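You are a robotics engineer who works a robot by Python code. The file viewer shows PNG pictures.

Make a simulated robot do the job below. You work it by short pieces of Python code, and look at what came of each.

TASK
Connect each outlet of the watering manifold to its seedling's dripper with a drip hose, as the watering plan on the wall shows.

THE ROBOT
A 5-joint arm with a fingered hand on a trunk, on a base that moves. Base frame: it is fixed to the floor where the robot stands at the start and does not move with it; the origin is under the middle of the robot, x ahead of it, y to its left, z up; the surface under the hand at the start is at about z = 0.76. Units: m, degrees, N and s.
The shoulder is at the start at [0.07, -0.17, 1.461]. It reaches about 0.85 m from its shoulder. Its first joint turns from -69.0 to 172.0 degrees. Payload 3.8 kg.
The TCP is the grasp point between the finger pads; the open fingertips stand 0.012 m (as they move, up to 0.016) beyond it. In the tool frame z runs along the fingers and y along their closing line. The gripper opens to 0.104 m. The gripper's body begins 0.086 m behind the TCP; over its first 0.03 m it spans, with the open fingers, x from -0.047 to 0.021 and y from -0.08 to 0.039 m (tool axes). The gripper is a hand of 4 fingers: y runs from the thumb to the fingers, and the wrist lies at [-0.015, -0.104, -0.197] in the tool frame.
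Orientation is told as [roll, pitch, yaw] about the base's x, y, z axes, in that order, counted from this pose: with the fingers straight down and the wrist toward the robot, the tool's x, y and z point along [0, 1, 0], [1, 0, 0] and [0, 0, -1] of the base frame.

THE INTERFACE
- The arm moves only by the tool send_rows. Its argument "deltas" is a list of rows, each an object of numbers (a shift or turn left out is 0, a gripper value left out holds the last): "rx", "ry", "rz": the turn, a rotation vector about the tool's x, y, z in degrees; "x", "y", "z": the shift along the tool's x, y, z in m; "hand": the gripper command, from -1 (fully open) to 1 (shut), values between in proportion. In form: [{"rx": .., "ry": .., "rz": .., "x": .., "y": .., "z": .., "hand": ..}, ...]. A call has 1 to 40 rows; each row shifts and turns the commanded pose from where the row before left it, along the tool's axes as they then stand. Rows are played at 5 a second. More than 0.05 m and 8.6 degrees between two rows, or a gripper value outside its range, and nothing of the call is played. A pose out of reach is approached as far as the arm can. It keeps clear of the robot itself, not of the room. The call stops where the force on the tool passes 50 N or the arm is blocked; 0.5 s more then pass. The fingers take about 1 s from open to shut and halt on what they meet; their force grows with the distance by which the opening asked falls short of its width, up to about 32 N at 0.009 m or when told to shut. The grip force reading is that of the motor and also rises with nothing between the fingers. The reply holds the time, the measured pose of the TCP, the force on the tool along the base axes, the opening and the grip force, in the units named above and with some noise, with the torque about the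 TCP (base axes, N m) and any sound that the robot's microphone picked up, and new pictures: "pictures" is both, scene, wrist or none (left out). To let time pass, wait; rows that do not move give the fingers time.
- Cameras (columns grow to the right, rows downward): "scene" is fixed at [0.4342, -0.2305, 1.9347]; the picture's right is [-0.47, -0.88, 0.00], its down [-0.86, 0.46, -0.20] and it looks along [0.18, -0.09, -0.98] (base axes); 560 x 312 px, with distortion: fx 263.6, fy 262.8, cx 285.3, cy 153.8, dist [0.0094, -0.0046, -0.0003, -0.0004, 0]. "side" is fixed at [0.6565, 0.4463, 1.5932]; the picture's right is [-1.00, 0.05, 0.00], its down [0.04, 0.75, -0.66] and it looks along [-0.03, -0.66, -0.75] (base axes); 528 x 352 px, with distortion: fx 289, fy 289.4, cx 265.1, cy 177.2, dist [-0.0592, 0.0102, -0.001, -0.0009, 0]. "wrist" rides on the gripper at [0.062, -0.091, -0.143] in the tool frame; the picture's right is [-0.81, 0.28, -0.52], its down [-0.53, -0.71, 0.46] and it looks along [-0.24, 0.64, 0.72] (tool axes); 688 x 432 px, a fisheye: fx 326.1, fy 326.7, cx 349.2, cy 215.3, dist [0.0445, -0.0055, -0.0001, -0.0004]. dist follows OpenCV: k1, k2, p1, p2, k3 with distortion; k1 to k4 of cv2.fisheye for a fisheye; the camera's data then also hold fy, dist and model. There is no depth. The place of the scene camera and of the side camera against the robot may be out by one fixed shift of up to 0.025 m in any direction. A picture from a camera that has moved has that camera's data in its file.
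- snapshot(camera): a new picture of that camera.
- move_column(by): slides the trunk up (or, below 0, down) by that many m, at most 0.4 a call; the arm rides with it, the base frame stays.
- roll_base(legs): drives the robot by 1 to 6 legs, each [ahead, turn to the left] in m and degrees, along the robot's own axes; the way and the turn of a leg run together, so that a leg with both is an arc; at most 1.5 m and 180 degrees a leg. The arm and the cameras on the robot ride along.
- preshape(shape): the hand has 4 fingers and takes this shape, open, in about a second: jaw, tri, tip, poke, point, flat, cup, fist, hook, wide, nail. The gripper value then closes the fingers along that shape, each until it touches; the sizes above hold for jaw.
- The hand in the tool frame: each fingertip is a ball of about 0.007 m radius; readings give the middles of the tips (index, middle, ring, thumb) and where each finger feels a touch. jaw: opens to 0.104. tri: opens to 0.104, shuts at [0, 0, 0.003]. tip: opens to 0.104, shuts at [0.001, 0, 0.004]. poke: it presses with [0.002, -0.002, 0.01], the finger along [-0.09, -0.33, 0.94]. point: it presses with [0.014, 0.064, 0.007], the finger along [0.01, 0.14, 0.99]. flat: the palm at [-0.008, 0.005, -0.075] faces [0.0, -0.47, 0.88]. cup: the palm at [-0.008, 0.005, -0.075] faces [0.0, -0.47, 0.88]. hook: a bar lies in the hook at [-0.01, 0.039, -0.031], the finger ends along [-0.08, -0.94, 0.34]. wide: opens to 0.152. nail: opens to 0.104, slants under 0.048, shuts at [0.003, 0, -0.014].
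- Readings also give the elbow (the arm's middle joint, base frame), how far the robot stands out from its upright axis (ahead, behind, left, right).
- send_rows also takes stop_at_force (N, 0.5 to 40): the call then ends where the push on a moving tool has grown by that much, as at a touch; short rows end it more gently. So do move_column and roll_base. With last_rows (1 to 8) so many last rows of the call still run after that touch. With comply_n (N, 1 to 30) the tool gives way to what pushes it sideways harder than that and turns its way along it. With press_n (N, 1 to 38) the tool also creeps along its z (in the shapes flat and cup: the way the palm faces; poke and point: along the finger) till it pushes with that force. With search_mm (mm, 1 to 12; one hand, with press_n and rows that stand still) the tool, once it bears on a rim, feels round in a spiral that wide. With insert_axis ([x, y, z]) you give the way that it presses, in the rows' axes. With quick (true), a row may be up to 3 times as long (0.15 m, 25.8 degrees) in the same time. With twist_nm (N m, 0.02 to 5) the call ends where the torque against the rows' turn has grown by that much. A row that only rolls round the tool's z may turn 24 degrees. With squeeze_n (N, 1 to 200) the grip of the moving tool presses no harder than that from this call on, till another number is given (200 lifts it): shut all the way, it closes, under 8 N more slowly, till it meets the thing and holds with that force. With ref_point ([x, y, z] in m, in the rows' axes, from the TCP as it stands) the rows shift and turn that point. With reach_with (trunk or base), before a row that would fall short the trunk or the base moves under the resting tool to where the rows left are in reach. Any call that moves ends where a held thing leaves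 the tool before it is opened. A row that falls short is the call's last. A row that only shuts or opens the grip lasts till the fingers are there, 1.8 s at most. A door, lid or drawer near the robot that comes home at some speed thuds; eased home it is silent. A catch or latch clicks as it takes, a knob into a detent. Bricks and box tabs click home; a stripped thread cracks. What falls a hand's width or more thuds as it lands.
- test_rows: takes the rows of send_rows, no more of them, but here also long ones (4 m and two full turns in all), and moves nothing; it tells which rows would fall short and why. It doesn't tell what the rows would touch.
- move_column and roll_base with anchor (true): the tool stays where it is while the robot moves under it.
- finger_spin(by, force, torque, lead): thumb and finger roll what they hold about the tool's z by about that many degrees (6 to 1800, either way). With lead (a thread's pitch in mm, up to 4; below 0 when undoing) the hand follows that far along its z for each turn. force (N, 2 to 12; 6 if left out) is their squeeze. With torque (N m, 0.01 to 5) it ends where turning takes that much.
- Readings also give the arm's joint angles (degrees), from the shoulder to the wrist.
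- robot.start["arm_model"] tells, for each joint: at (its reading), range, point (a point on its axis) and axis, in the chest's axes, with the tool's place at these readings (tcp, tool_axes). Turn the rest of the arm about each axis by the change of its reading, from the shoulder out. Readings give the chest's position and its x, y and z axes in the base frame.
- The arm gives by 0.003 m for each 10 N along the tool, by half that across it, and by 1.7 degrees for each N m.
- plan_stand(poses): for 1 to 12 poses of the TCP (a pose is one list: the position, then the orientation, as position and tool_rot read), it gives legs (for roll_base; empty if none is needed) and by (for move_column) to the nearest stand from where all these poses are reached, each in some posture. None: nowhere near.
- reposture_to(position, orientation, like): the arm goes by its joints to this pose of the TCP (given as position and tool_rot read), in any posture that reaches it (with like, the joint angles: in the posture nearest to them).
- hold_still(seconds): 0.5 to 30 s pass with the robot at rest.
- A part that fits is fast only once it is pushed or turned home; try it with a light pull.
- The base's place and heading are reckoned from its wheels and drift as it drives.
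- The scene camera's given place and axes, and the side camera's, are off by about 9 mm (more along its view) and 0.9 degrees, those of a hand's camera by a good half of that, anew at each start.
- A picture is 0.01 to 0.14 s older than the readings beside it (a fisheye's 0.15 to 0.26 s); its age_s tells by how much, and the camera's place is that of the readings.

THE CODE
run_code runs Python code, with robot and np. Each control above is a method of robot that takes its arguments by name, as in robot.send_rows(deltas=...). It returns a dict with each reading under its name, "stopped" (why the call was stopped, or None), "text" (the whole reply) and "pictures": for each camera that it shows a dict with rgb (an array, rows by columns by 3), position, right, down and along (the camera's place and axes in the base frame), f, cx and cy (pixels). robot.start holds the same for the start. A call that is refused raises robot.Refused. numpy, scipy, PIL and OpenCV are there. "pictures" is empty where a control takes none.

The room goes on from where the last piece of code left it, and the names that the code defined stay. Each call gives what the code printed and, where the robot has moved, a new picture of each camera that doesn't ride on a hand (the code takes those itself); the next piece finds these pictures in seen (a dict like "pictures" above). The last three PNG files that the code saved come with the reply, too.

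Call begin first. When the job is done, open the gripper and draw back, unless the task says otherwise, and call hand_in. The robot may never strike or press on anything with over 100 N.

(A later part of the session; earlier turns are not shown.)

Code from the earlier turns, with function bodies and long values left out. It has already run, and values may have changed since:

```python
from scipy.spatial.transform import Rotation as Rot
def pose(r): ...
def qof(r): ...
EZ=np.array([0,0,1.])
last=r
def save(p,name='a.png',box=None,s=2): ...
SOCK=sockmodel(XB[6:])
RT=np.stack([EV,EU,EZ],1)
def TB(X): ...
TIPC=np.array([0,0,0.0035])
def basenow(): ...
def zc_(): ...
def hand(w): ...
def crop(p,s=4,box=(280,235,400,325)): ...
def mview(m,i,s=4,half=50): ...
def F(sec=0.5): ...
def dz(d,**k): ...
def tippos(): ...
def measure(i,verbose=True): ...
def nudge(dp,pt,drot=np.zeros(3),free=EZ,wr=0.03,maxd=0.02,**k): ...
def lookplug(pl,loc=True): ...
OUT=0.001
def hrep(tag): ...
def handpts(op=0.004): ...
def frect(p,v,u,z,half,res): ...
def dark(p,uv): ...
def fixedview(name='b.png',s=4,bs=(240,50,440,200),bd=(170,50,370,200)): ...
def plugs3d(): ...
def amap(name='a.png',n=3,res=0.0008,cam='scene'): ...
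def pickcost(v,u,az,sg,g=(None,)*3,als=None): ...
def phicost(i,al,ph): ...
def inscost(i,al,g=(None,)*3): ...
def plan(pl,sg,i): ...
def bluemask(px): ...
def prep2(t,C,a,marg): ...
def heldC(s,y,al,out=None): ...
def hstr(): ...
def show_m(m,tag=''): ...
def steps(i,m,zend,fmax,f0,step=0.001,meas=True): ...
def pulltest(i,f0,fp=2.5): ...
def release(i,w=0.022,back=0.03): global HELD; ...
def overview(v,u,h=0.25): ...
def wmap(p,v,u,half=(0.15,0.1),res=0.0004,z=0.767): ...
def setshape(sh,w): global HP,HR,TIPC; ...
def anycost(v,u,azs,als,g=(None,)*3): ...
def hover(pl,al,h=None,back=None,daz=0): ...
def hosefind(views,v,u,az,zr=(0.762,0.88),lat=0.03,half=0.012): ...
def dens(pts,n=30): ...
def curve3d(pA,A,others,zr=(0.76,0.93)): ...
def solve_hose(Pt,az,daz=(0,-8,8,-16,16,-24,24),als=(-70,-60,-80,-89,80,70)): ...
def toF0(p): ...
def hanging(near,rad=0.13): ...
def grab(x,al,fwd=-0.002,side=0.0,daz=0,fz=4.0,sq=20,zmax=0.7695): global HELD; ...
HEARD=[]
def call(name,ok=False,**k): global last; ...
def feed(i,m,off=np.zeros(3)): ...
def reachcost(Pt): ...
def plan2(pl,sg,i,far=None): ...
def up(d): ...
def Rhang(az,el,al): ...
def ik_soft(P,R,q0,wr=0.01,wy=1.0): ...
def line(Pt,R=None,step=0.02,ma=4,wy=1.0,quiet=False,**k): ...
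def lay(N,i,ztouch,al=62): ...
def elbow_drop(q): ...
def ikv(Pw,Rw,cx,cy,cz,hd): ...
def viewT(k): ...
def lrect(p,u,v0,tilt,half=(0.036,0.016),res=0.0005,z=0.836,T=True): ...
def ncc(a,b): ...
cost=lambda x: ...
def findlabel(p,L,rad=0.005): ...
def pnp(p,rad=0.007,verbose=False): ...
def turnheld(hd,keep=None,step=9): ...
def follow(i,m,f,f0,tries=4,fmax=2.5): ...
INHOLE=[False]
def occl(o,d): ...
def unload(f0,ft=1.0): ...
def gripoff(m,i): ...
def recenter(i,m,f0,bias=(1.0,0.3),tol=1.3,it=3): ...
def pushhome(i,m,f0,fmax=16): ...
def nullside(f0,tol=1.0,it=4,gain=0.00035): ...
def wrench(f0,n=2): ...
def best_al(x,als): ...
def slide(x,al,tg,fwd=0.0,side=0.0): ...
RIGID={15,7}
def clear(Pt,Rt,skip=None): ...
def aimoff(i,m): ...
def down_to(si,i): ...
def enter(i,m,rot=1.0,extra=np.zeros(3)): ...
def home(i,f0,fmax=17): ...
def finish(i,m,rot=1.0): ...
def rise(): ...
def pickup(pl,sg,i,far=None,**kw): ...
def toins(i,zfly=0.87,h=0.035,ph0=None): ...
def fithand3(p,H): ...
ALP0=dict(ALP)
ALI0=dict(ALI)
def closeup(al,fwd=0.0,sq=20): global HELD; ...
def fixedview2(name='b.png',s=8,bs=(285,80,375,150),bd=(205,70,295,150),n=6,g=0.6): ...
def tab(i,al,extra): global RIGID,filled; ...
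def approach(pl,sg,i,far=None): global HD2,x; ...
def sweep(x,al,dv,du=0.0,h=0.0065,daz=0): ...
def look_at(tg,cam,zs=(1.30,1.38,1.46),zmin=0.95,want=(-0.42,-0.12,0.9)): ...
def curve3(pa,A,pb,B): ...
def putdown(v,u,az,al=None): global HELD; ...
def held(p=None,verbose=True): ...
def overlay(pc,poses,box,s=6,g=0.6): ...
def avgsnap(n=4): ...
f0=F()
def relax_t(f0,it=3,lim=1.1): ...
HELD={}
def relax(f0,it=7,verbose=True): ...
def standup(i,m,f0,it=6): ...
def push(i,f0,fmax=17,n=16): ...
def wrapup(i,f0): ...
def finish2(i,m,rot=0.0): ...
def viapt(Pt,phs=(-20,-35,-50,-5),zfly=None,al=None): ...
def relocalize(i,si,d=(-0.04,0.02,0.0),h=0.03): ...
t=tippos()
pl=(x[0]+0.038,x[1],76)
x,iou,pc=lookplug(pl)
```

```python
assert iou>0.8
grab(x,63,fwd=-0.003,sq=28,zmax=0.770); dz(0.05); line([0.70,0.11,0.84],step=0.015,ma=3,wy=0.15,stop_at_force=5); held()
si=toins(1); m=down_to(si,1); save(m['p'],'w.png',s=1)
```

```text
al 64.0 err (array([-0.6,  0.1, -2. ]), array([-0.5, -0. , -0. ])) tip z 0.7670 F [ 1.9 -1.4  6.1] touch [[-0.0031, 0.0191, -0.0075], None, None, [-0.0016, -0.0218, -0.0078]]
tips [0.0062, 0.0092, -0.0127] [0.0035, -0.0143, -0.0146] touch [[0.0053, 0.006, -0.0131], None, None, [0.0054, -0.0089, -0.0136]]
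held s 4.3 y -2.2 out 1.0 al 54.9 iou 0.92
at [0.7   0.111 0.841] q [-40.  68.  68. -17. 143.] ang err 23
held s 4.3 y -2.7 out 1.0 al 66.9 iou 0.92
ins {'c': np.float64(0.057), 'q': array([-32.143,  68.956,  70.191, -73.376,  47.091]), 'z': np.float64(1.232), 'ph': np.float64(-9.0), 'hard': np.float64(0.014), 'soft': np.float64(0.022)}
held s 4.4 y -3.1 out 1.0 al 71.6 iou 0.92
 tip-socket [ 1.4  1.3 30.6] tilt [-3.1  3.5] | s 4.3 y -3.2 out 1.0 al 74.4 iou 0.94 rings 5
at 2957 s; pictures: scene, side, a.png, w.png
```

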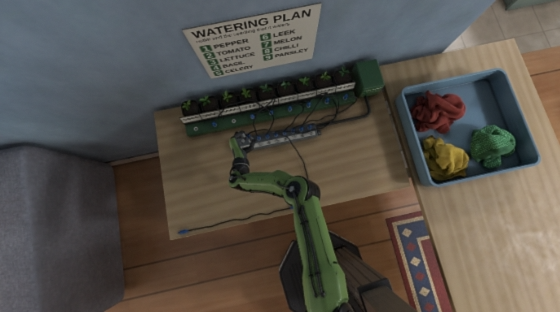

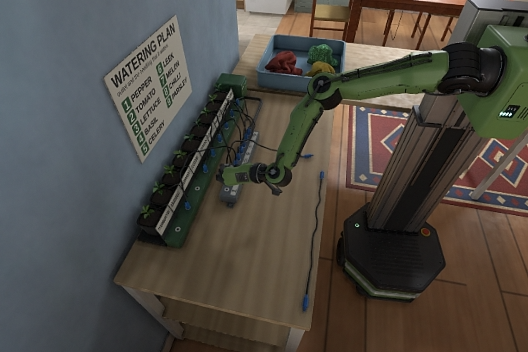

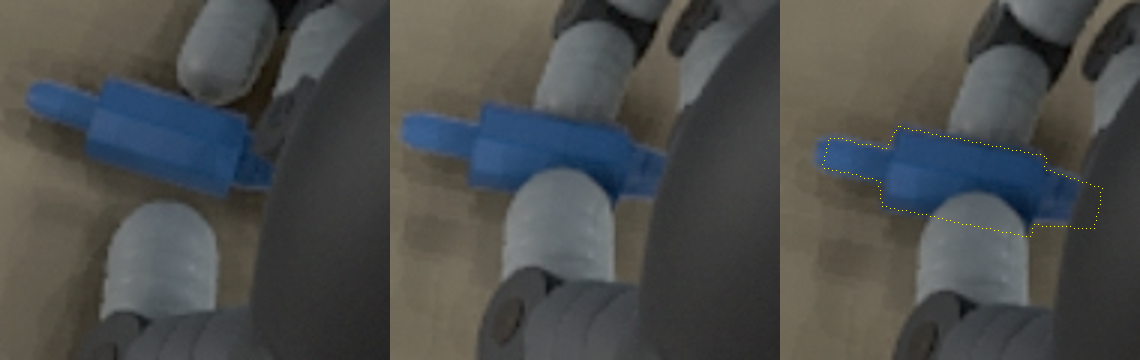

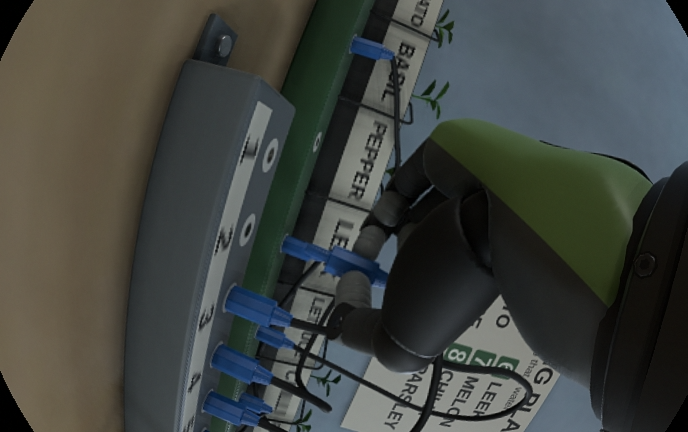

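```python
finish2(1,m,rot=0.0); RIGID.add(1)
```

```text
centered tip-socket [ 4.6 -3.3 14.7] tilt [ 0.7 -0.3] | s 4.3 y -3.4 out 1.0 al 69.4 iou 0.91 rings 2
centered tip-socket [0.2 0.8 2.5] tilt [-1.   1.4] | s 4.1 y -3.4 out 1.0 al 71.6 iou 0.87 rings 1
 1.5:(0.2,-0.3,0.8) 0.5:(0.1,-0.5,-0.1) -0.5:(-0.1,0.1,1.2) -1.5:(0.4,-0.5,3.4)
 tip-socket [ 2.   0.8 -0.3] tilt [ 0.5 -0.1] | s 3.4 y -2.7 out 1.0 al 69.5 iou 0.88 rings 1
 -1.4:(-0.5,-0.0,2.8) -2.4:(-0.9,-1.1,1.0) -3.4:(-0.6,-0.2,1.9) -4.4:(-1.0,-1.1,1.5)
 tip-socket [ 1.4 -0.9 -1.1] tilt [-0.7  1.1] | s 1.5 y -3.3 out 1.0 al 71.3 iou 0.80 rings 1
F [-0.6 -1.   3.7] grip [ 1.1 -0.6 19.4] tip-socket [ 1.  -0.4 -4.6] tilt [-0.3  0.6] | s 3.3 y -3.0 out 1.0 al 70.4 iou 0.90 rings 1
F [-0.9 -1.2  4.5] grip [ 1.1 -0.5 18.3] tip-socket [ 1.6 -0.9 -5.7] tilt [ 1.2 -0.8] | s 3.1 y -3.0 out 1.0 al 68.6 iou 0.90 rings 1
F [-1.4 -2.5  7.2] grip [ 2.2 -0.4 18.5] tip-socket [ 2.7 -0.8 -5.5] tilt [ 1.2 -1. ] | s 3.1 y -3.0 out 1.0 al 68.3 iou 0.90 rings 1
F [-0.3 -1.8  9.8] grip [ 1.9 -0.4 18.3] tip-socket [ 2.2 -0.6 -5.7] tilt [ 0.8 -0.5] | s 3.0 y -2.9 out 1.0 al 68.8 iou 0.89 rings 1
F [-2.2 -3.3 13.6] grip [ 1.1 -0.7 18.1] tip-socket [ 2.1 -1.5 -5.8] tilt [ 2.4 -2. ] | s 2.3 y -3.0 out 1.0 al 67.0 iou 0.90 rings 1
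F [-1.8 -3.5 16.9] grip [ 1.1 -0.1 17.8] tip-socket [ 2.  -0.8 -6.2] tilt [ 2.2 -1.8] | s 2.1 y -3.0 out 1.0 al 67.1 iou 0.90 rings 1
F [-2.2 -3.2 15. ] grip [ 0.9  0.2 17.4] tip-socket [ 2.9 -1.7 -6.5] tilt [ 4.7 -4.4] | s 1.0 y -2.9 out 1.0 al 63.5 iou 0.88 rings 1
F [-1.9 -3.2 19.1] grip [ 0.9 -0.1 17. ] tip-socket [ 2.8 -1.8 -6.9] tilt [ 4.5 -4.2] | s 0.8 y -3.0 out 1.0 al 63.7 iou 0.87 rings 1
Traceback (most recent call last):
  File "code208", line 2, in <module>
    finish2(1,m,rot=0.0); RIGID.add(1)
    ~~~~~~~^^^^^^^^^^^^^
  File "code187", line 12, in finish2
    if not ok: save(mview(m,i),s=1); raise Halt('no snap')
                                     ^^^^^^^^^^^^^^^^^^^^^
Halt: no snap
at 2988 s; pictures: scene, side, a.png
```

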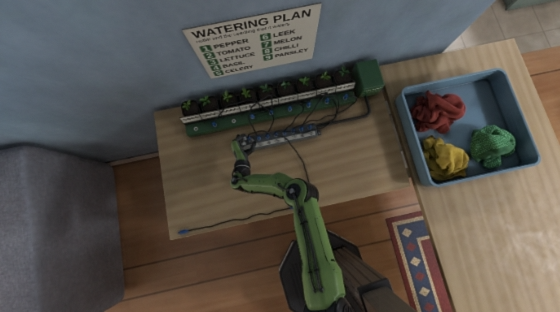

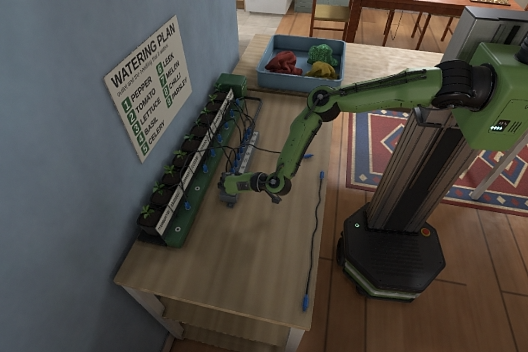

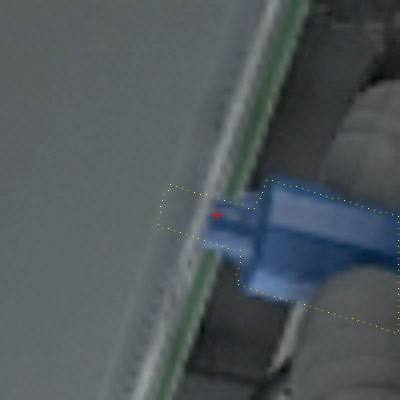

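```python
f=unload(f0,10.0); HEARD.clear(); f=relax(f0,it=5); m=measure(1); print(gripoff(m,1).round(1),np.degrees(m['R'][2,1]).round(1),HEARD)
if not any('snap' in h for h in HEARD):
    ok,m=home(1,f0,fmax=18); print(ok)
save(mview(m,1),s=1)
```

```text
F [-1.8 -1.4  9. ] M skew 0.059 pivot -0.017
  F [ 0.1 -0.3  8.4] M skew 0.051 pivot 0.002
  F [0.8 0.3 7.5] M skew 0.065 pivot -0.012
  F [-1.5 -1.3  6.7] M skew 0.041 pivot -0.021
  F [-0.1  0.2  4.4] M skew 0.072 pivot -0.034
 tip-socket [ 3.8 -1.4 -6.5] tilt [ 7.6 -2.2] | s 1.5 y -2.8 out 1.0 al 61.1 iou 0.88 rings 1
[ 0.6 -0.5 17.2] 4.1 []
push 7.7 12.2 13.6 18.0 21.5 F [ 1.5 -0.3 21.2] grip [ 0.9  0.4 17. ] ytilt 4.7 tip-socket [ 5.1 -1.4 -6.6] tilt [10.2 -4.1] | s -0.5 y -2.6 out 1.0 al 57.9 iou 0.87 rings 1
False
at 3016 s; pictures: scene, side, a.png
```

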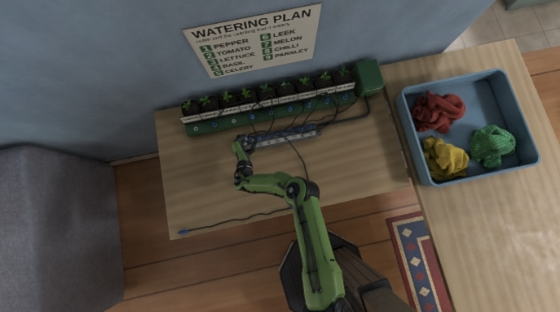

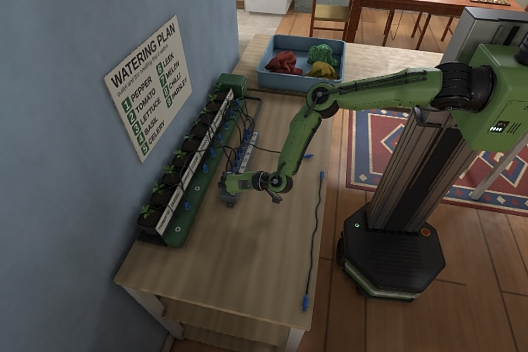

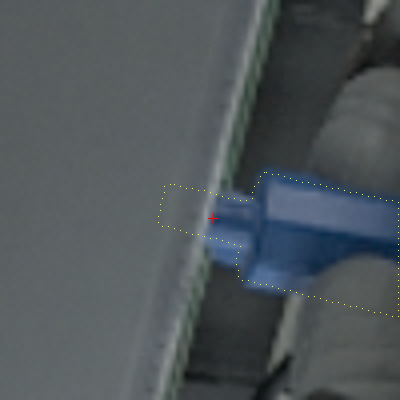

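```python
f=unload(f0,2.5); m=measure(1); print(f.round(1),gripoff(m,1).round(1))
m=standup(1,m,f0); save(mview(m,1),s=1); save(m['p'],'w.png',s=1.3); print(wrench(f0)[:3])
```

```text
tip-socket [ 4.7 -1.4 -7. ] tilt [ 6.6 -0.8] | s 1.9 y -2.4 out 1.0 al 62.4 iou 0.87 rings 1
[-0.1  2.4  1.7] [ 1.9 -1.  16.8]
F [-2.6  2.1  2.3] grip [ 0.9 -1.  17.2] yt 3.0 tip-socket [ 2.6 -1.  -6.7] tilt [ 4.2 -0.1] | s 1.7 y -2.5 out 1.0 al 65.5 iou 0.88 rings 1
F [-5.7  1.3  2.1] grip [ 2.  -1.2 16.8] yt 1.9 tip-socket [ 3.2 -1.4 -7.2] tilt [ 3.  -0.4] | s 1.8 y -2.5 out 1.0 al 66.6 iou 0.88 rings 1
(array([-5.2917,  2.1769,  0.88  ]), np.float64(0.10730491852596613), np.float64(-0.008895724320942327))
at 3024 s; pictures: scene, side, a.png, w.png
```

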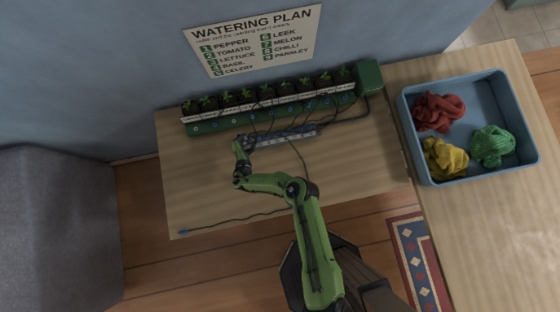

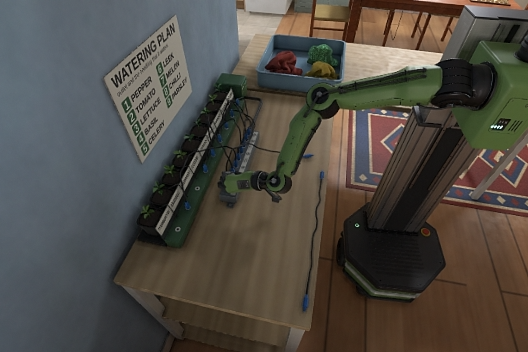

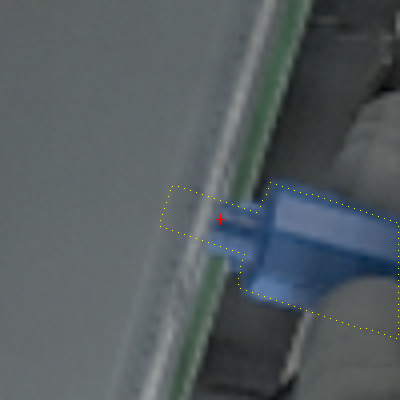

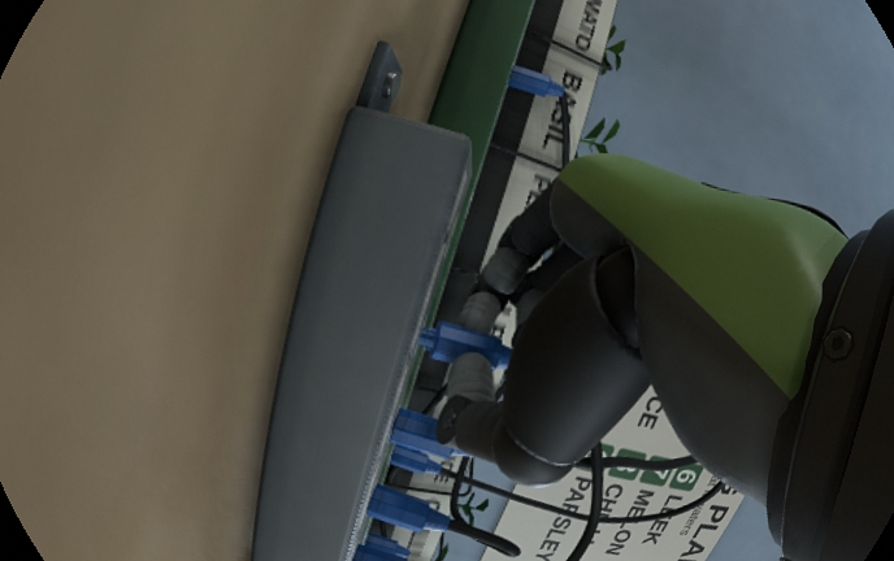

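```python
fs=[];ms=[]
for k in range(3): fs.append(F()-f0); ms.append(last['moment'])
f=np.mean(fs,0); P,R=pose(last); M=np.mean(ms,0)-np.cross(R@HELD['C'],f)
print('F',(f@RT).round(2),'M',(M@RT).round(3),'r_perp mm',(np.cross(f,M)/(f@f)@RT*1e3).round(1),'M along F',(M@f/np.linalg.norm(f)).round(3))
print('axes',(RT.T@R).round(2),clear(TB(P),RT.T@R,1),last['touch'],last['fingertips'],'cam',TB(m['p']['position']).round(3),qof(last))
p=avgsnap(); im=crop(p,7,(290,225,410,365)); save((255*(im/255.)**0.65).astype(np.uint8),'a.png',s=1); fixedview2(bs=(220,110,290,175),bd=(200,150,270,215),s=10,n=6)
```

```text
F [-5.35  2.49  0.72] M [ 0.064 -0.092 -0.002] r_perp mm [1.7 1.  9.4] M along F -0.097
axes [[-0.22  0.74  0.64]
 [ 0.29  0.67 -0.68]
 [-0.93  0.03 -0.36]] (np.float64(0.013883315552196077), np.float64(0.01808331555219608)) [[0.0029, 0.0053, -0.0141], None, None, [0.0002, -0.0075, -0.0161]] [[0.0042, 0.0088, -0.0133], [-0.008, -0.002, -0.0585], [-0.0252, -0.0038, -0.0659], [0.0002, -0.0122, -0.0156]] cam [0.631 0.027 0.803] [-34.6  69.7  71.  -72.7  51.4]
at 3025 s; pictures: scene, side, a.png, b.png
```

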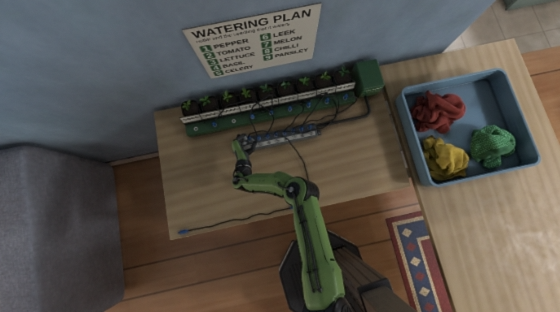

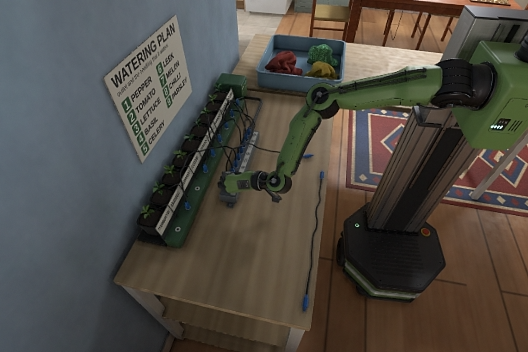

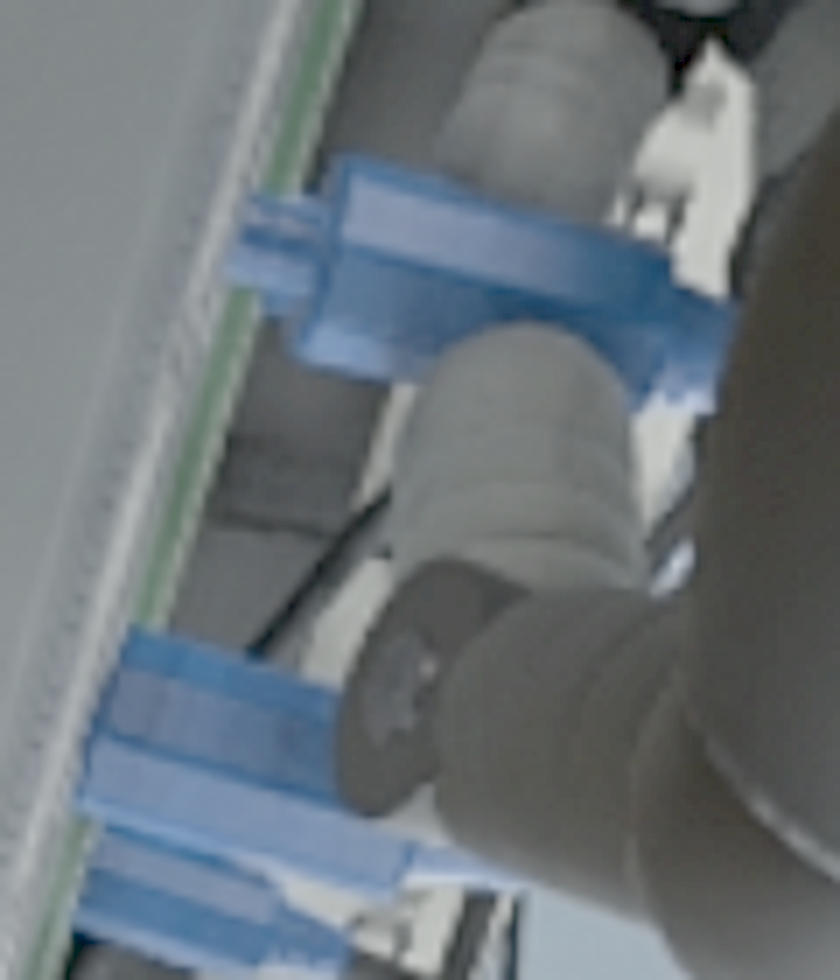

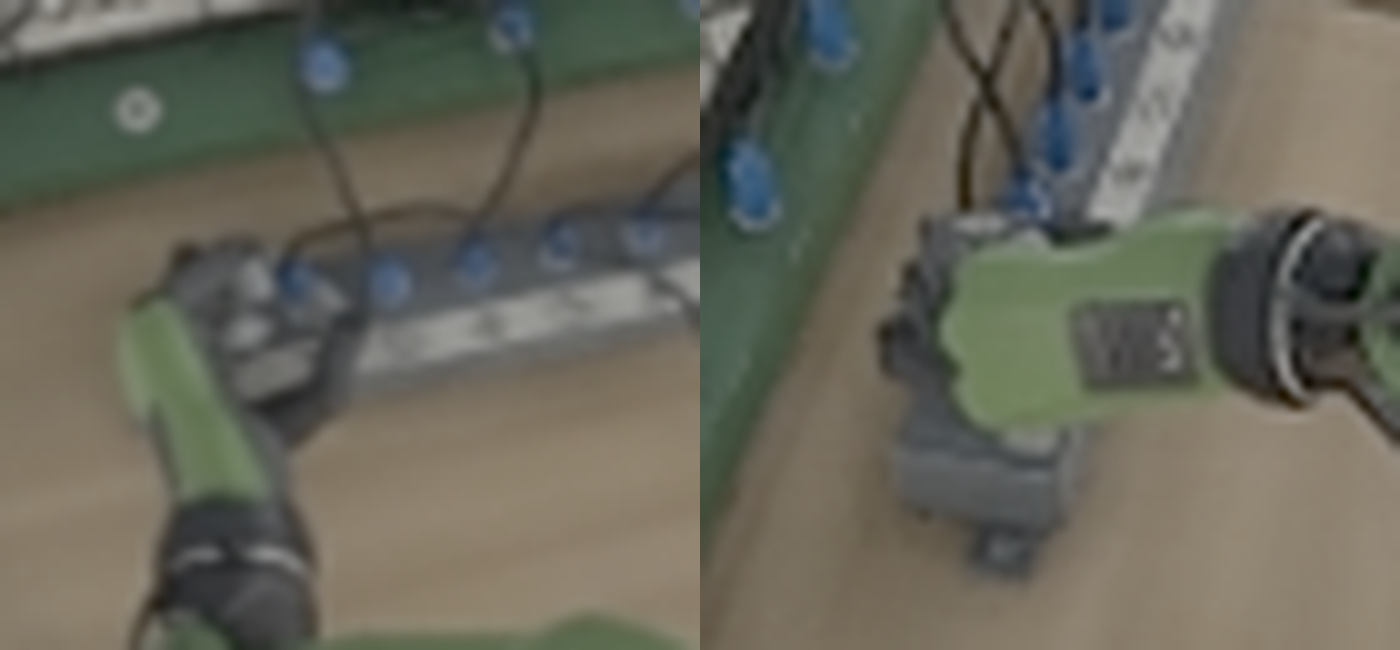

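```python
print(relax_t(f0,it=3,lim=1.5).round(1)); print(wrench(f0)[:3])
call('send_rows',deltas=[{'hand':1.0},{},{},{}],squeeze_n=2); print(wrench(f0)[:3],last['fingertips'][0],last['fingertips'][3],last['gripper_force'],last['width'])
m=measure(1); print(gripoff(m,1).round(1)); p=avgsnap(2); im=crop(p,7,(290,225,410,365)); save((255*(im/255.)**0.65).astype(np.uint8),'a.png',s=1)
```

```text
[-0.1  2.4 -1.2]
(array([-0.3685,  2.7088, -1.27  ]), np.float64(0.1379508131067708), np.float64(-0.0184364423885783))
(array([-2.1618, -0.0672,  3.82  ]), np.float64(-0.0025457575868175976), np.float64(-0.014159738710029365)) [0.0027, 0.0104, -0.0125] [0.0009, -0.0136, -0.015] 2.1 0.008
 tip-socket [ 1.9 -0.5 -6.6] tilt [1.7 0.9] | s 1.6 y -2.8 out 1.0 al 68.4 iou 0.90 rings 1
[ 1.2 -0.8 17.4]
at 3033 s; pictures: scene, side, a.png
```

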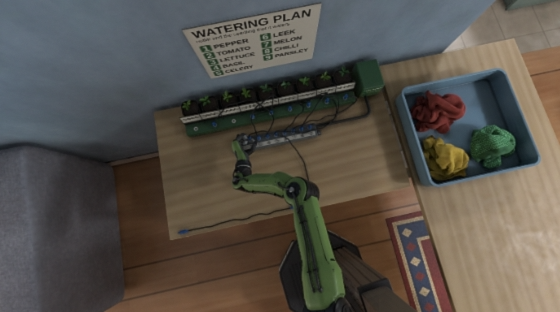

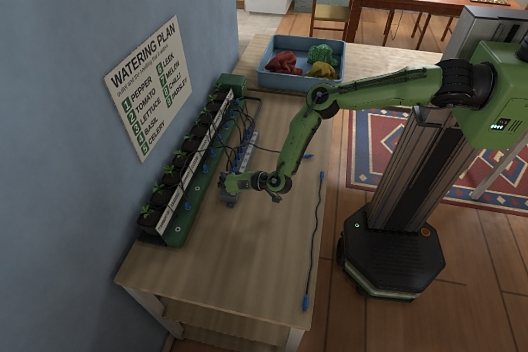

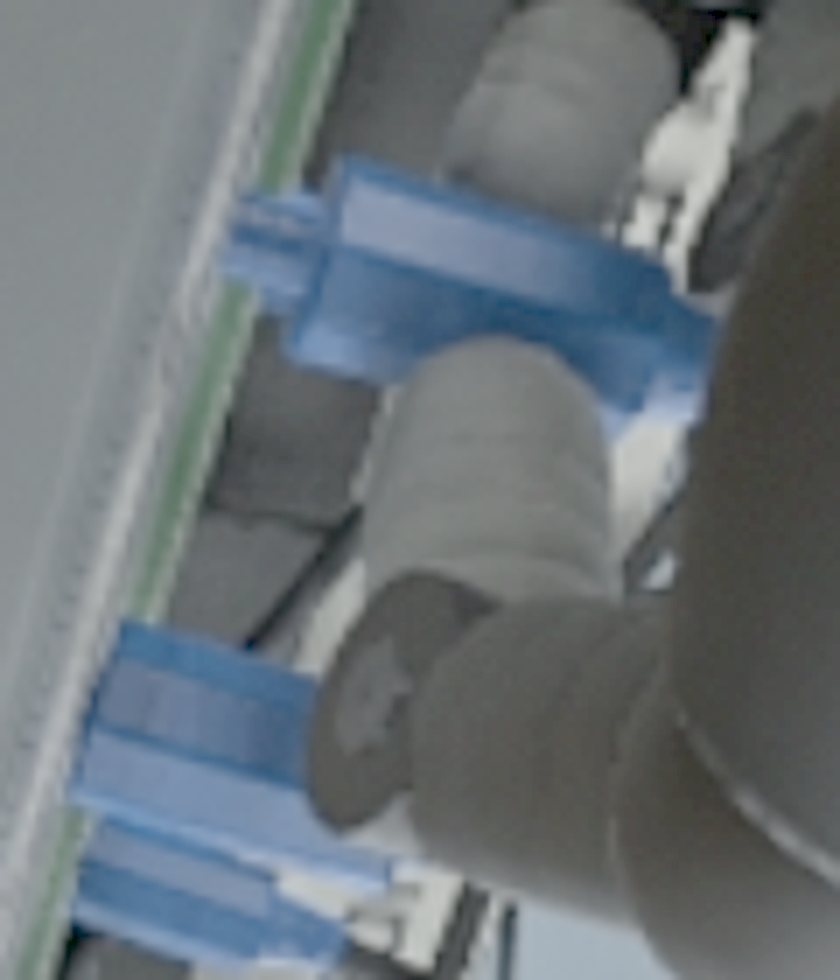

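```python
call('send_rows',deltas=[{'hand':1.0},{},{},{}],squeeze_n=13); print(wrench(f0)[:3],last['fingertips'][0],last['fingertips'][3],last['gripper_force'],last['width'])
relax(f0,it=2)
ok,m=push(1,f0,fmax=17); print(ok,wrench(f0)[:3]); save(mview(m,1),s=1)
```

```text
(array([-1.7545,  0.1153,  3.17  ]), np.float64(0.0414246200183117), np.float64(-0.01863493242163776)) [0.0036, 0.0084, -0.0134] [0.0001, -0.0136, -0.015] 12.9 0.007
  F [-1.9  0.1  3.2] M skew 0.014 pivot -0.027
  F [0.6 1.7 3. ] M skew 0.063 pivot 0.007
F [-0.1  0.4  4.6] grip [ 0.3 -0.9 17.4] tip-socket [ 2.2 -1.2 -6.5] tilt [ 4.5 -0.7] | s 0.7 y -2.7 out 1.0 al 64.7 iou 0.87 rings 1
F [1.5 0.4 7. ] grip [ 0.8  0.1 17.3] tip-socket [ 3.6 -1.  -6.5] tilt [ 6.5 -2.4] | s 0.2 y -2.2 out 1.0 al 62.0 iou 0.86 rings 1
F [0.8 0.3 7.9] grip [ 0.  -0.7 17.4] tip-socket [ 2.8 -1.8 -6.4] tilt [ 6.6 -2.7] | s -0.4 y -2.2 out 1.0 al 61.6 iou 0.85 rings 1
F [ 0.6 -0.  11.6] grip [-0.2 -0.3 17.4] tip-socket [ 2.4 -1.2 -6.5] tilt [ 6.4 -2.2] | s -1.4 y -2.7 out 1.0 al 62.4 iou 0.86 rings 1
F [-0.7 -0.2 14.3] grip [ 1.1  0.5 17.7] tip-socket [ 4.1 -0.9 -6.1] tilt [ 7.2 -3.2] | s -2.3 y -2.6 out 1.0 al 61.0 iou 0.86 rings 1
F [-0.8 -1.7 16.8] grip [-0.8  0.4 18. ] tip-socket [ 2.7 -1.4 -5.7] tilt [ 8.2 -4.3] | s -3.0 y -2.7 out 1.0 al 59.6 iou 0.88 rings 1
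F [-1.7 -2.5 18.1] grip [-1.1 -0.3 17. ] tip-socket [ 2.  -1.7 -6.7] tilt [ 7.3 -3.3] | s -3.6 y -2.7 out 1.0 al 60.8 iou 0.87 rings 1
False (array([-1.8267, -2.3664, 18.295 ]), np.float64(0.019048632932094193), np.float64(-0.006399844586575269))
at 3048 s; pictures: scene, side, a.png
```

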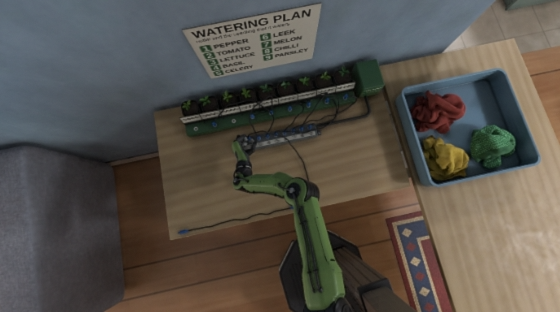

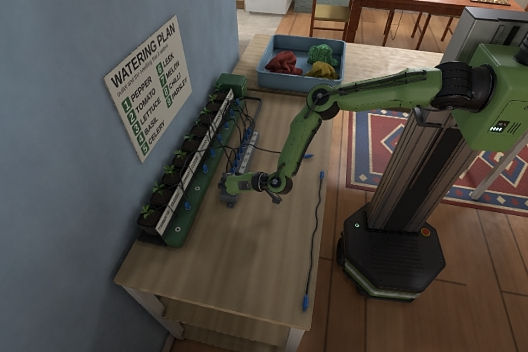

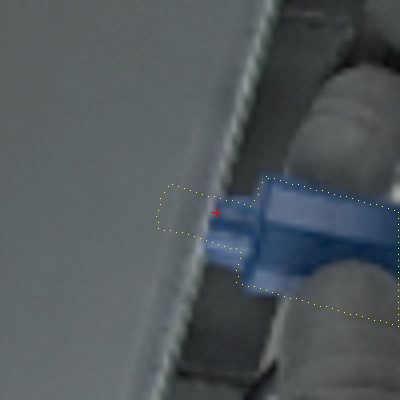

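```python
f=unload(f0,2.0); call('send_rows',deltas=[{'hand':1.0},{},{},{}],squeeze_n=2); print(wrench(f0)[:3])
p=avgsnap(); pc,ids=pnp(p,verbose=True)
save(overlay(p,[(SOCK[1]+[0,0,0.0175],-EZ),(SOCK[2]+[0,0,0.0125],-EZ),(SOCK[3]+[0,0,0.0125],-EZ)],(265,225,410,420),s=6),'a.png',s=1); print(tippos(),np.degrees(pose(last)[1][2,1]))
```

```text
(array([-2.1437, -0.6977,  3.18  ]), np.float64(-0.03997925016364654), np.float64(0.012453482069455528))
pnp ['L9'] [ 0.04  0.1  -0.13 -0.    0.01  0.  ] res 0.0
[ 0.7849 -0.0125  0.8135] 2.6990008135035652
at 3056 s; pictures: scene, side, a.png
```

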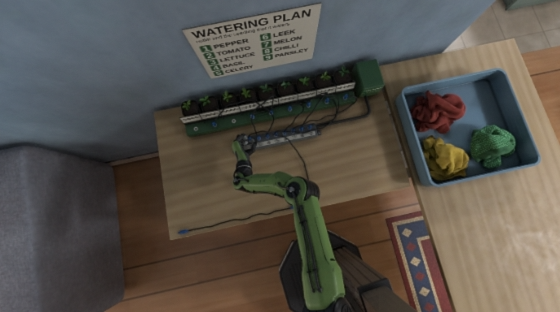

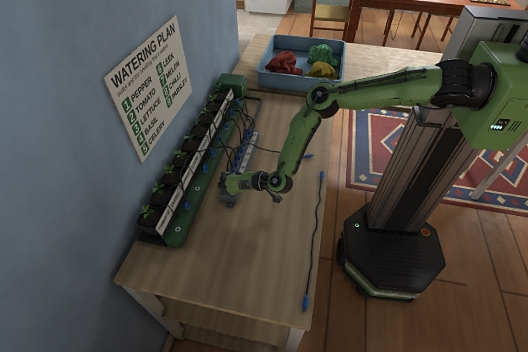

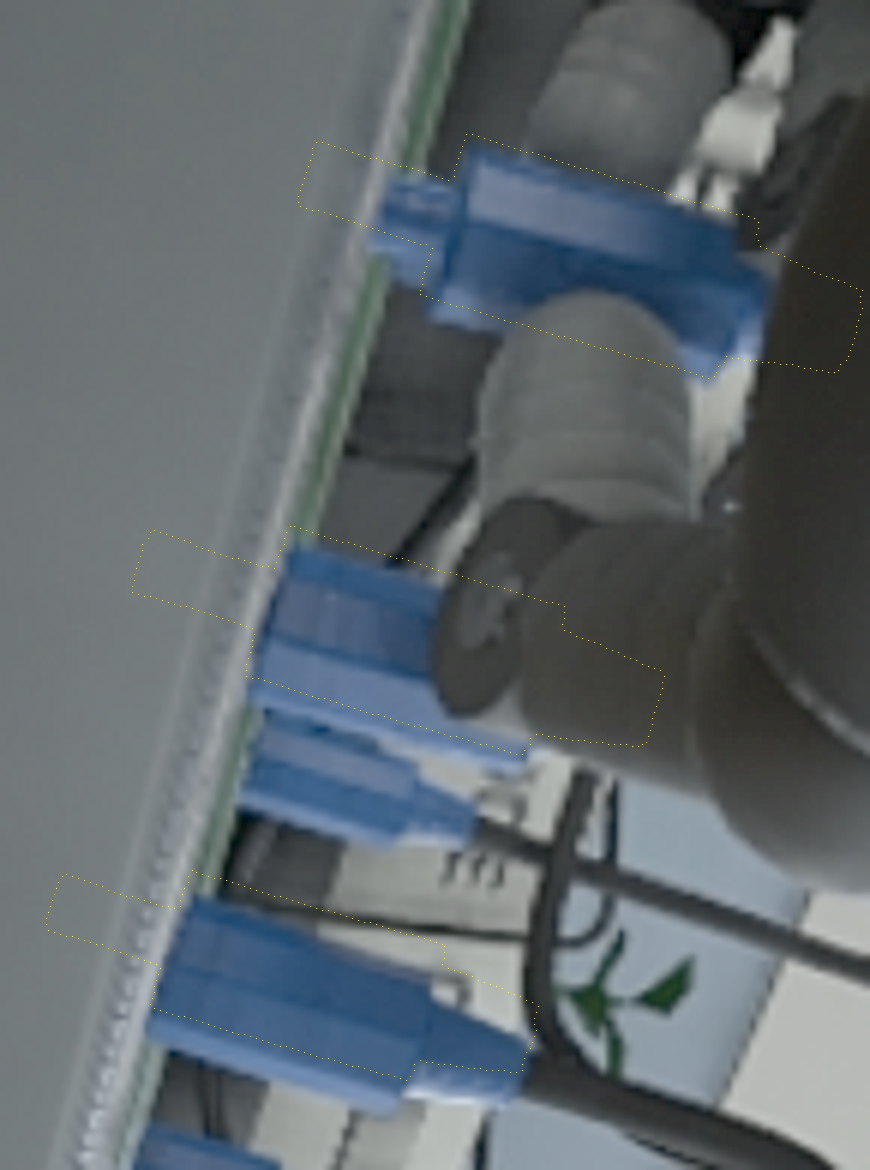

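```python
call('send_rows',deltas=[{'hand':hand(0.019)},{},{},{}]); f0n=F(); print(f0n.round(1),(f0n-f0).round(1))
p=avgsnap(2); im1=overlay(p,[(SOCK[1]+[0,0,0.0175],-EZ),(SOCK[2]+[0,0,0.0125],-EZ)],(265,225,410,380),s=4)
R=pose(last)[1]; d=R[:,2]*[1,1,0]; d/=np.linalg.norm(d); yt=np.degrees(R[2,1]); c=[d*np.radians(s_*abs(yt)) for s_ in (1,-1)]; dr=min(c,key=lambda w:abs((Rot.from_rotvec(w).as_matrix()@R)[2,1]))
dz(0.0065); nudge(RT@np.array([0.0,-0.001,0]),TIPC,dr,stop_at_force=4); print(F().round(1),tippos(),np.degrees(pose(last)[1][2,1]))
p=avgsnap(2); im2=overlay(p,[(SOCK[1]+[0,0,0.0175],-EZ),(SOCK[2]+[0,0,0.0125],-EZ)],(265,225,410,380),s=4); save(np.hstack([im1,im2]),'a.png',s=1)
```

```text
[-0.7  0.4  0.6] [-0.6  0.3  1.2]
[ 0.1  0.  -0. ] [ 0.7859 -0.0147  0.8189] 0.7999740062335596
at 3062 s; pictures: scene, side, a.png
```

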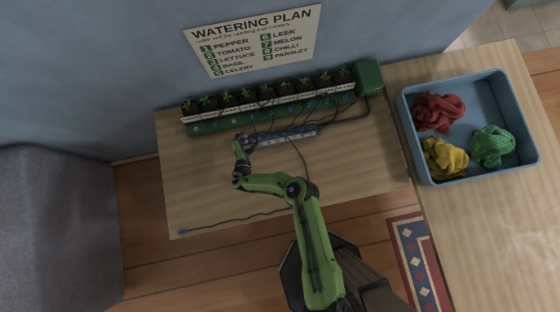

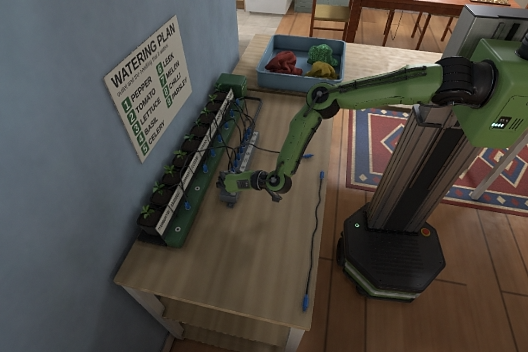

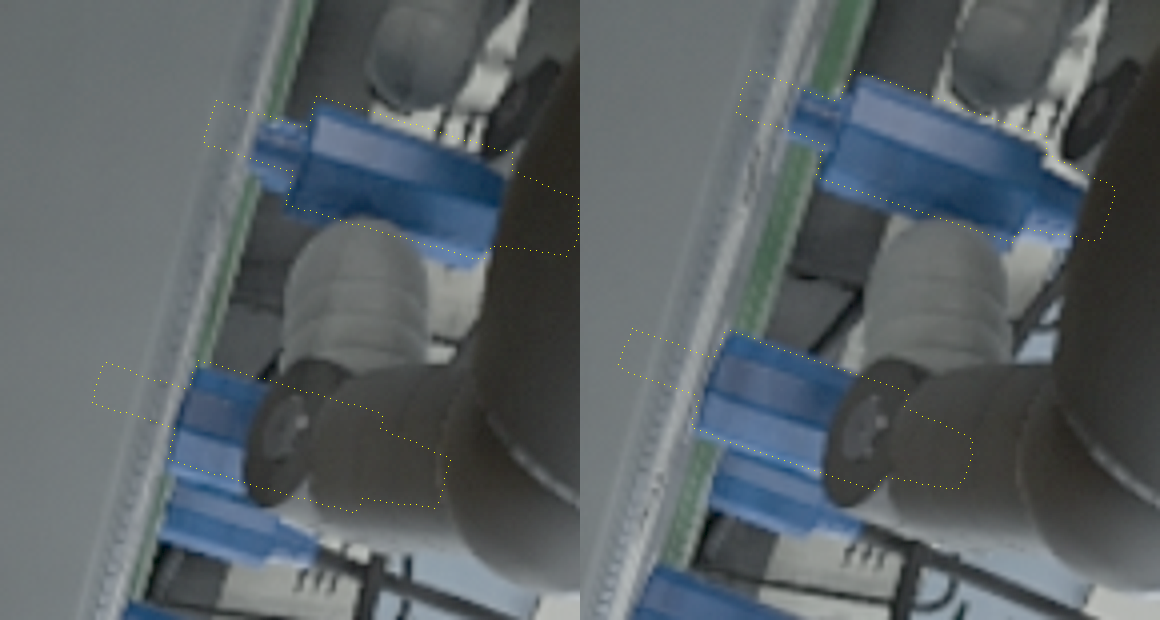

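```python
f0=F(); call('send_rows',deltas=[{'hand':1.0},{},{}],squeeze_n=5); print(wrench(f0)[:3],last['fingertips'][0],last['fingertips'][3],last['touch'])
HELD=dict(s=0.003,y=-0.002,out=OUT,al=69,C=heldC(0.003,-0.002,69))
print(relax_t(f0,it=3,lim=1.0).round(1))
call('send_rows',deltas=[{'hand':1.0},{},{}],squeeze_n=16); print(wrench(f0)[:3],last['fingertips'][0],last['fingertips'][3],last['touch'])
m=measure(1); print(gripoff(m,1).round(1),np.degrees(m['R'][2,1])); save(overlay(m['p'],[(SOCK[1]+[0,0,0.0175],-EZ),(SOCK[2]+[0,0,0.0125],-EZ)],(265,225,410,380),s=5),'a.png',s=1)
```

```text
(array([-0.4362, -0.3707,  0.935 ]), np.float64(-0.011522548617081522), np.float64(0.02123750377225818)) [0.0035, 0.0095, -0.0143] [0.0027, -0.0141, -0.015] [[0.0033, 0.0055, -0.0143], None, None, [0.0032, -0.0081, -0.0149]]
[-0.7  0.1  0.5]
(array([-0.4532, -0.2047,  0.74  ]), np.float64(-0.026892515273718904), np.float64(0.02214506885423282)) [0.004, 0.0082, -0.0139] [0.0034, -0.0134, -0.0156] [[0.0028, 0.0058, -0.0144], None, None, [0.0035, -0.0081, -0.0154]]
 tip-socket [ 2.5 -0.1 -6.3] tilt [-0.3  1.5] | s 4.4 y -1.2 out 1.0 al 70.6 iou 0.87 rings 1
[ 2.6 -0.8 17.7] 0.8120314519384494
at 3068 s; pictures: scene, side, a.png
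```

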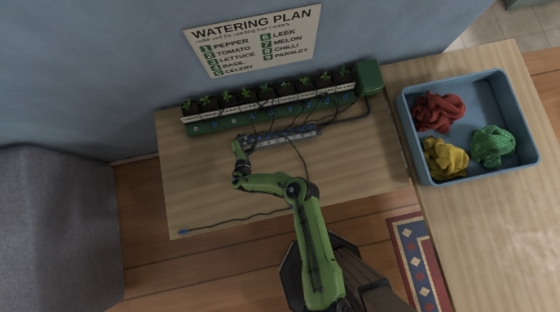

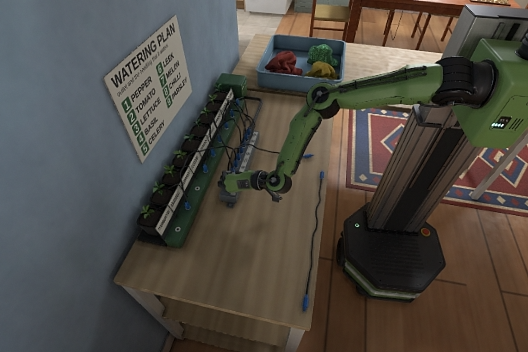

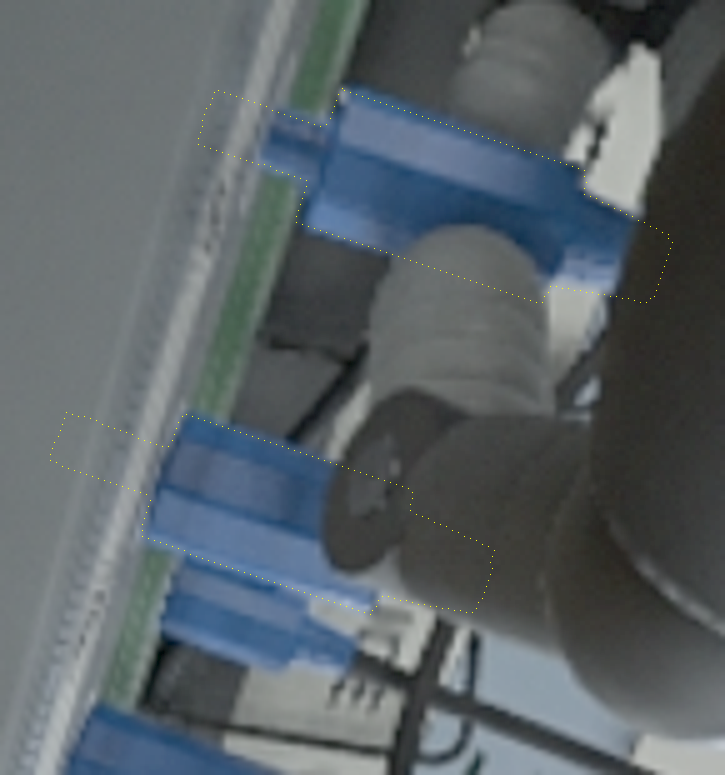

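```python
def push2(i,f0,fmax=19,n=18):
    HEARD.clear(); INHOLE[0]=True; sn=False
    for k in range(n):
        dz(-0.0014); f,md,my,d=wrench(f0,1); sn=any('snap' in h for h in HEARD)
        m=measure(i,False); show_m(m,f'F {f.round(1)} M {md:.2f} grip {gripoff(m,i).round(1)}')
        if sn or f[2]>fmax or np.linalg.norm(f[:2])>8: break
        y=np.cross(EZ,d); ld=np.degrees(m['aw']@d); fy=(RT@f)@y; dp=np.zeros(3)
        if abs(ld)>2.5: dp+=d*np.clip(ld*0.00025,-0.0012,0.0012)
        if abs(fy)>1.6: dp+=y*np.clip(fy*0.0003,-0.001,0.001)
        if np.linalg.norm(dp)>0.0004:
            nudge(dp,HELD['C'],stop_at_force=12)
            if any('snap' in h for h in HEARD): sn=True; break
    return sn,m
ok,m=push2(1,f0); print(ok); save(mview(m,1),s=1)
```

```text
F [ 0.8 -0.2  4.5] M 0.14 grip [ 3.1 -1.5 15.8] tip-socket [ 4.6 -2.4 -8.1] tilt [ 3.5 -2.3] | s 5.9 y -0.9 out 1.0 al 65.1 iou 0.85 rings 0
F [-2.4 -0.2  4.3] M -0.05 grip [ 1.9 -1.1 16.7] tip-socket [ 2.6 -1.1 -7.3] tilt [ 1.5 -0. ] | s 3.6 y -1.5 out 1.0 al 68.5 iou 0.87 rings 1
F [-1.5 -1.2  8.4] M -0.04 grip [ 1.4 -1.7 16. ] tip-socket [ 0.9 -0.5 -7.9] tilt [-1.2  2.9] | s 3.4 y -1.5 out 1.0 al 72.3 iou 0.87 rings 1
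F [-0.9 -1.1  7.9] M -0.01 grip [ 0.4 -1.3 14.1] tip-socket [-0.  -0.  -9.9] tilt [-1.1  3.1] | s 3.2 y -1.5 out 1.0 al 72.7 iou 0.86 rings 1
F [-0.8 -1.5  7.7] M -0.00 grip [-1.3 -1.5 13.8] tip-socket [ -1.4  -0.7 -10.2] tilt [-0.3  2. ] | s 2.9 y -1.4 out 1.0 al 71.2 iou 0.84 rings 1
SOUND heard: snap
F [ 0.4 -0.8  7.8] M 0.01 grip [-0.6 -1.6 12.9] tip-socket [ -1.   -0.6 -11. ] tilt [-0.8  2.5] | s 2.9 y -1.3 out 1.0 al 71.8 iou 0.83 rings 1
True
at 3080 s; pictures: scene, side, a.png
```

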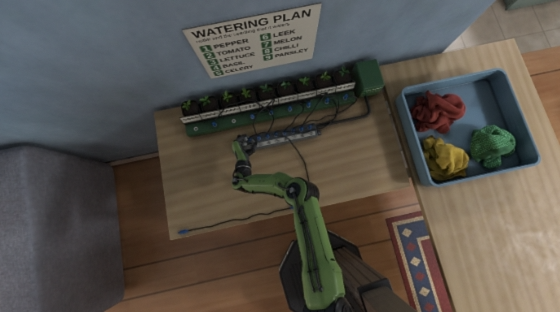

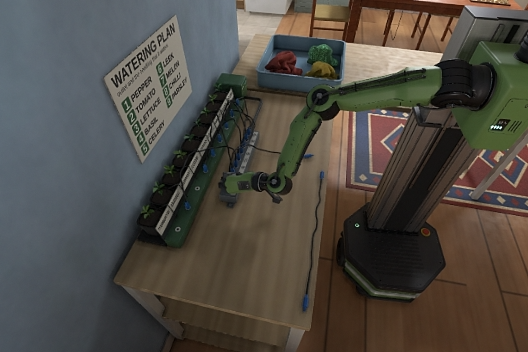

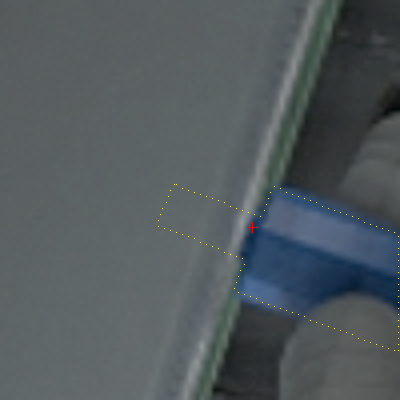

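```python
wrapup(1,f0); RIGID.add(1); t=tippos(); line(t+[-0.04,0.02,0.0],step=0.008,wy=0.3,stop_at_force=4); rise()
p=overview(0.55,-0.26,h=0.22); save(p,'w2.png',s=1); save(wmap(p,0.56,-0.26,half=(0.2,0.14),res=0.0005),'a.png',s=1); print(basenow(),tippos())
```

```text
SOUND heard: pop
pull 1.7 -0.1 -2.1 -2.0 -0.8 -0.1 -1.2 -0.0 -0.6 0.1 0.0 0.4 0.1 0.2 tip-socket [ 0.6 -2.4  2.8] tilt [1.5 0.1] | s 4.0 y -1.3 out 1.0 al 68.7 iou 0.92 rings 0
Traceback (most recent call last):
  File "code218", line 2, in <module>
    wrapup(1,f0); RIGID.add(1); t=tippos(); line(t+[-0.04,0.02,0.0],step=0.008,wy=0.3,stop_at_force=4); rise()
    ~~~~~~^^^^^^
  File "code187", line 4, in wrapup
    if not pulltest(i,f0): raise Halt('pull test failed')
                           ^^^^^^^^^^^^^^^^^^^^^^^^^^^^^^
Halt: pull test failed
at 3097 s; pictures: scene, side
```

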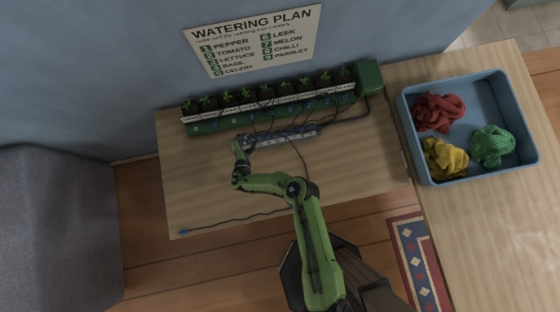

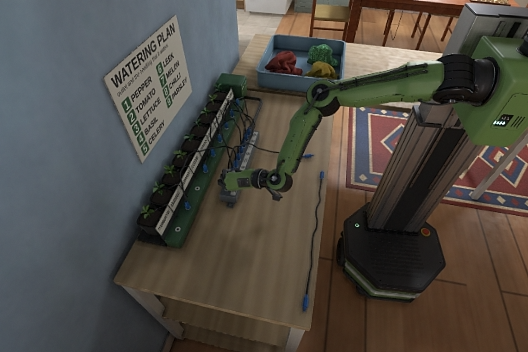

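```python
INHOLE[0]=False; m=measure(1); f0=F()
m,f=steps(1,m,-0.004,3.0,f0); save(mview(m,1),s=1)
```

```text
tip-socket [ 0.9 -2.7  2.9] tilt [ 2.1 -0.6] | s 3.9 y -1.3 out 1.0 al 67.8 iou 0.90 rings 0
 1.9:(0.0,0.2,0.0) 0.9:(0.1,0.1,-0.2) -0.1:(0.2,0.6,-0.0) -1.1:(0.0,0.0,-0.1) -2.1:(0.2,0.4,0.2) -3.1:(0.8,-0.3,0.8) -4.1:(0.3,-0.3,2.6)
 tip-socket [-0.2 -0.4 -1.8] tilt [-0.1  1.7] | s 2.4 y -1.3 out 1.0 al 70.8 iou 0.81 rings 1
at 3106 s; pictures: scene, side, a.png
```

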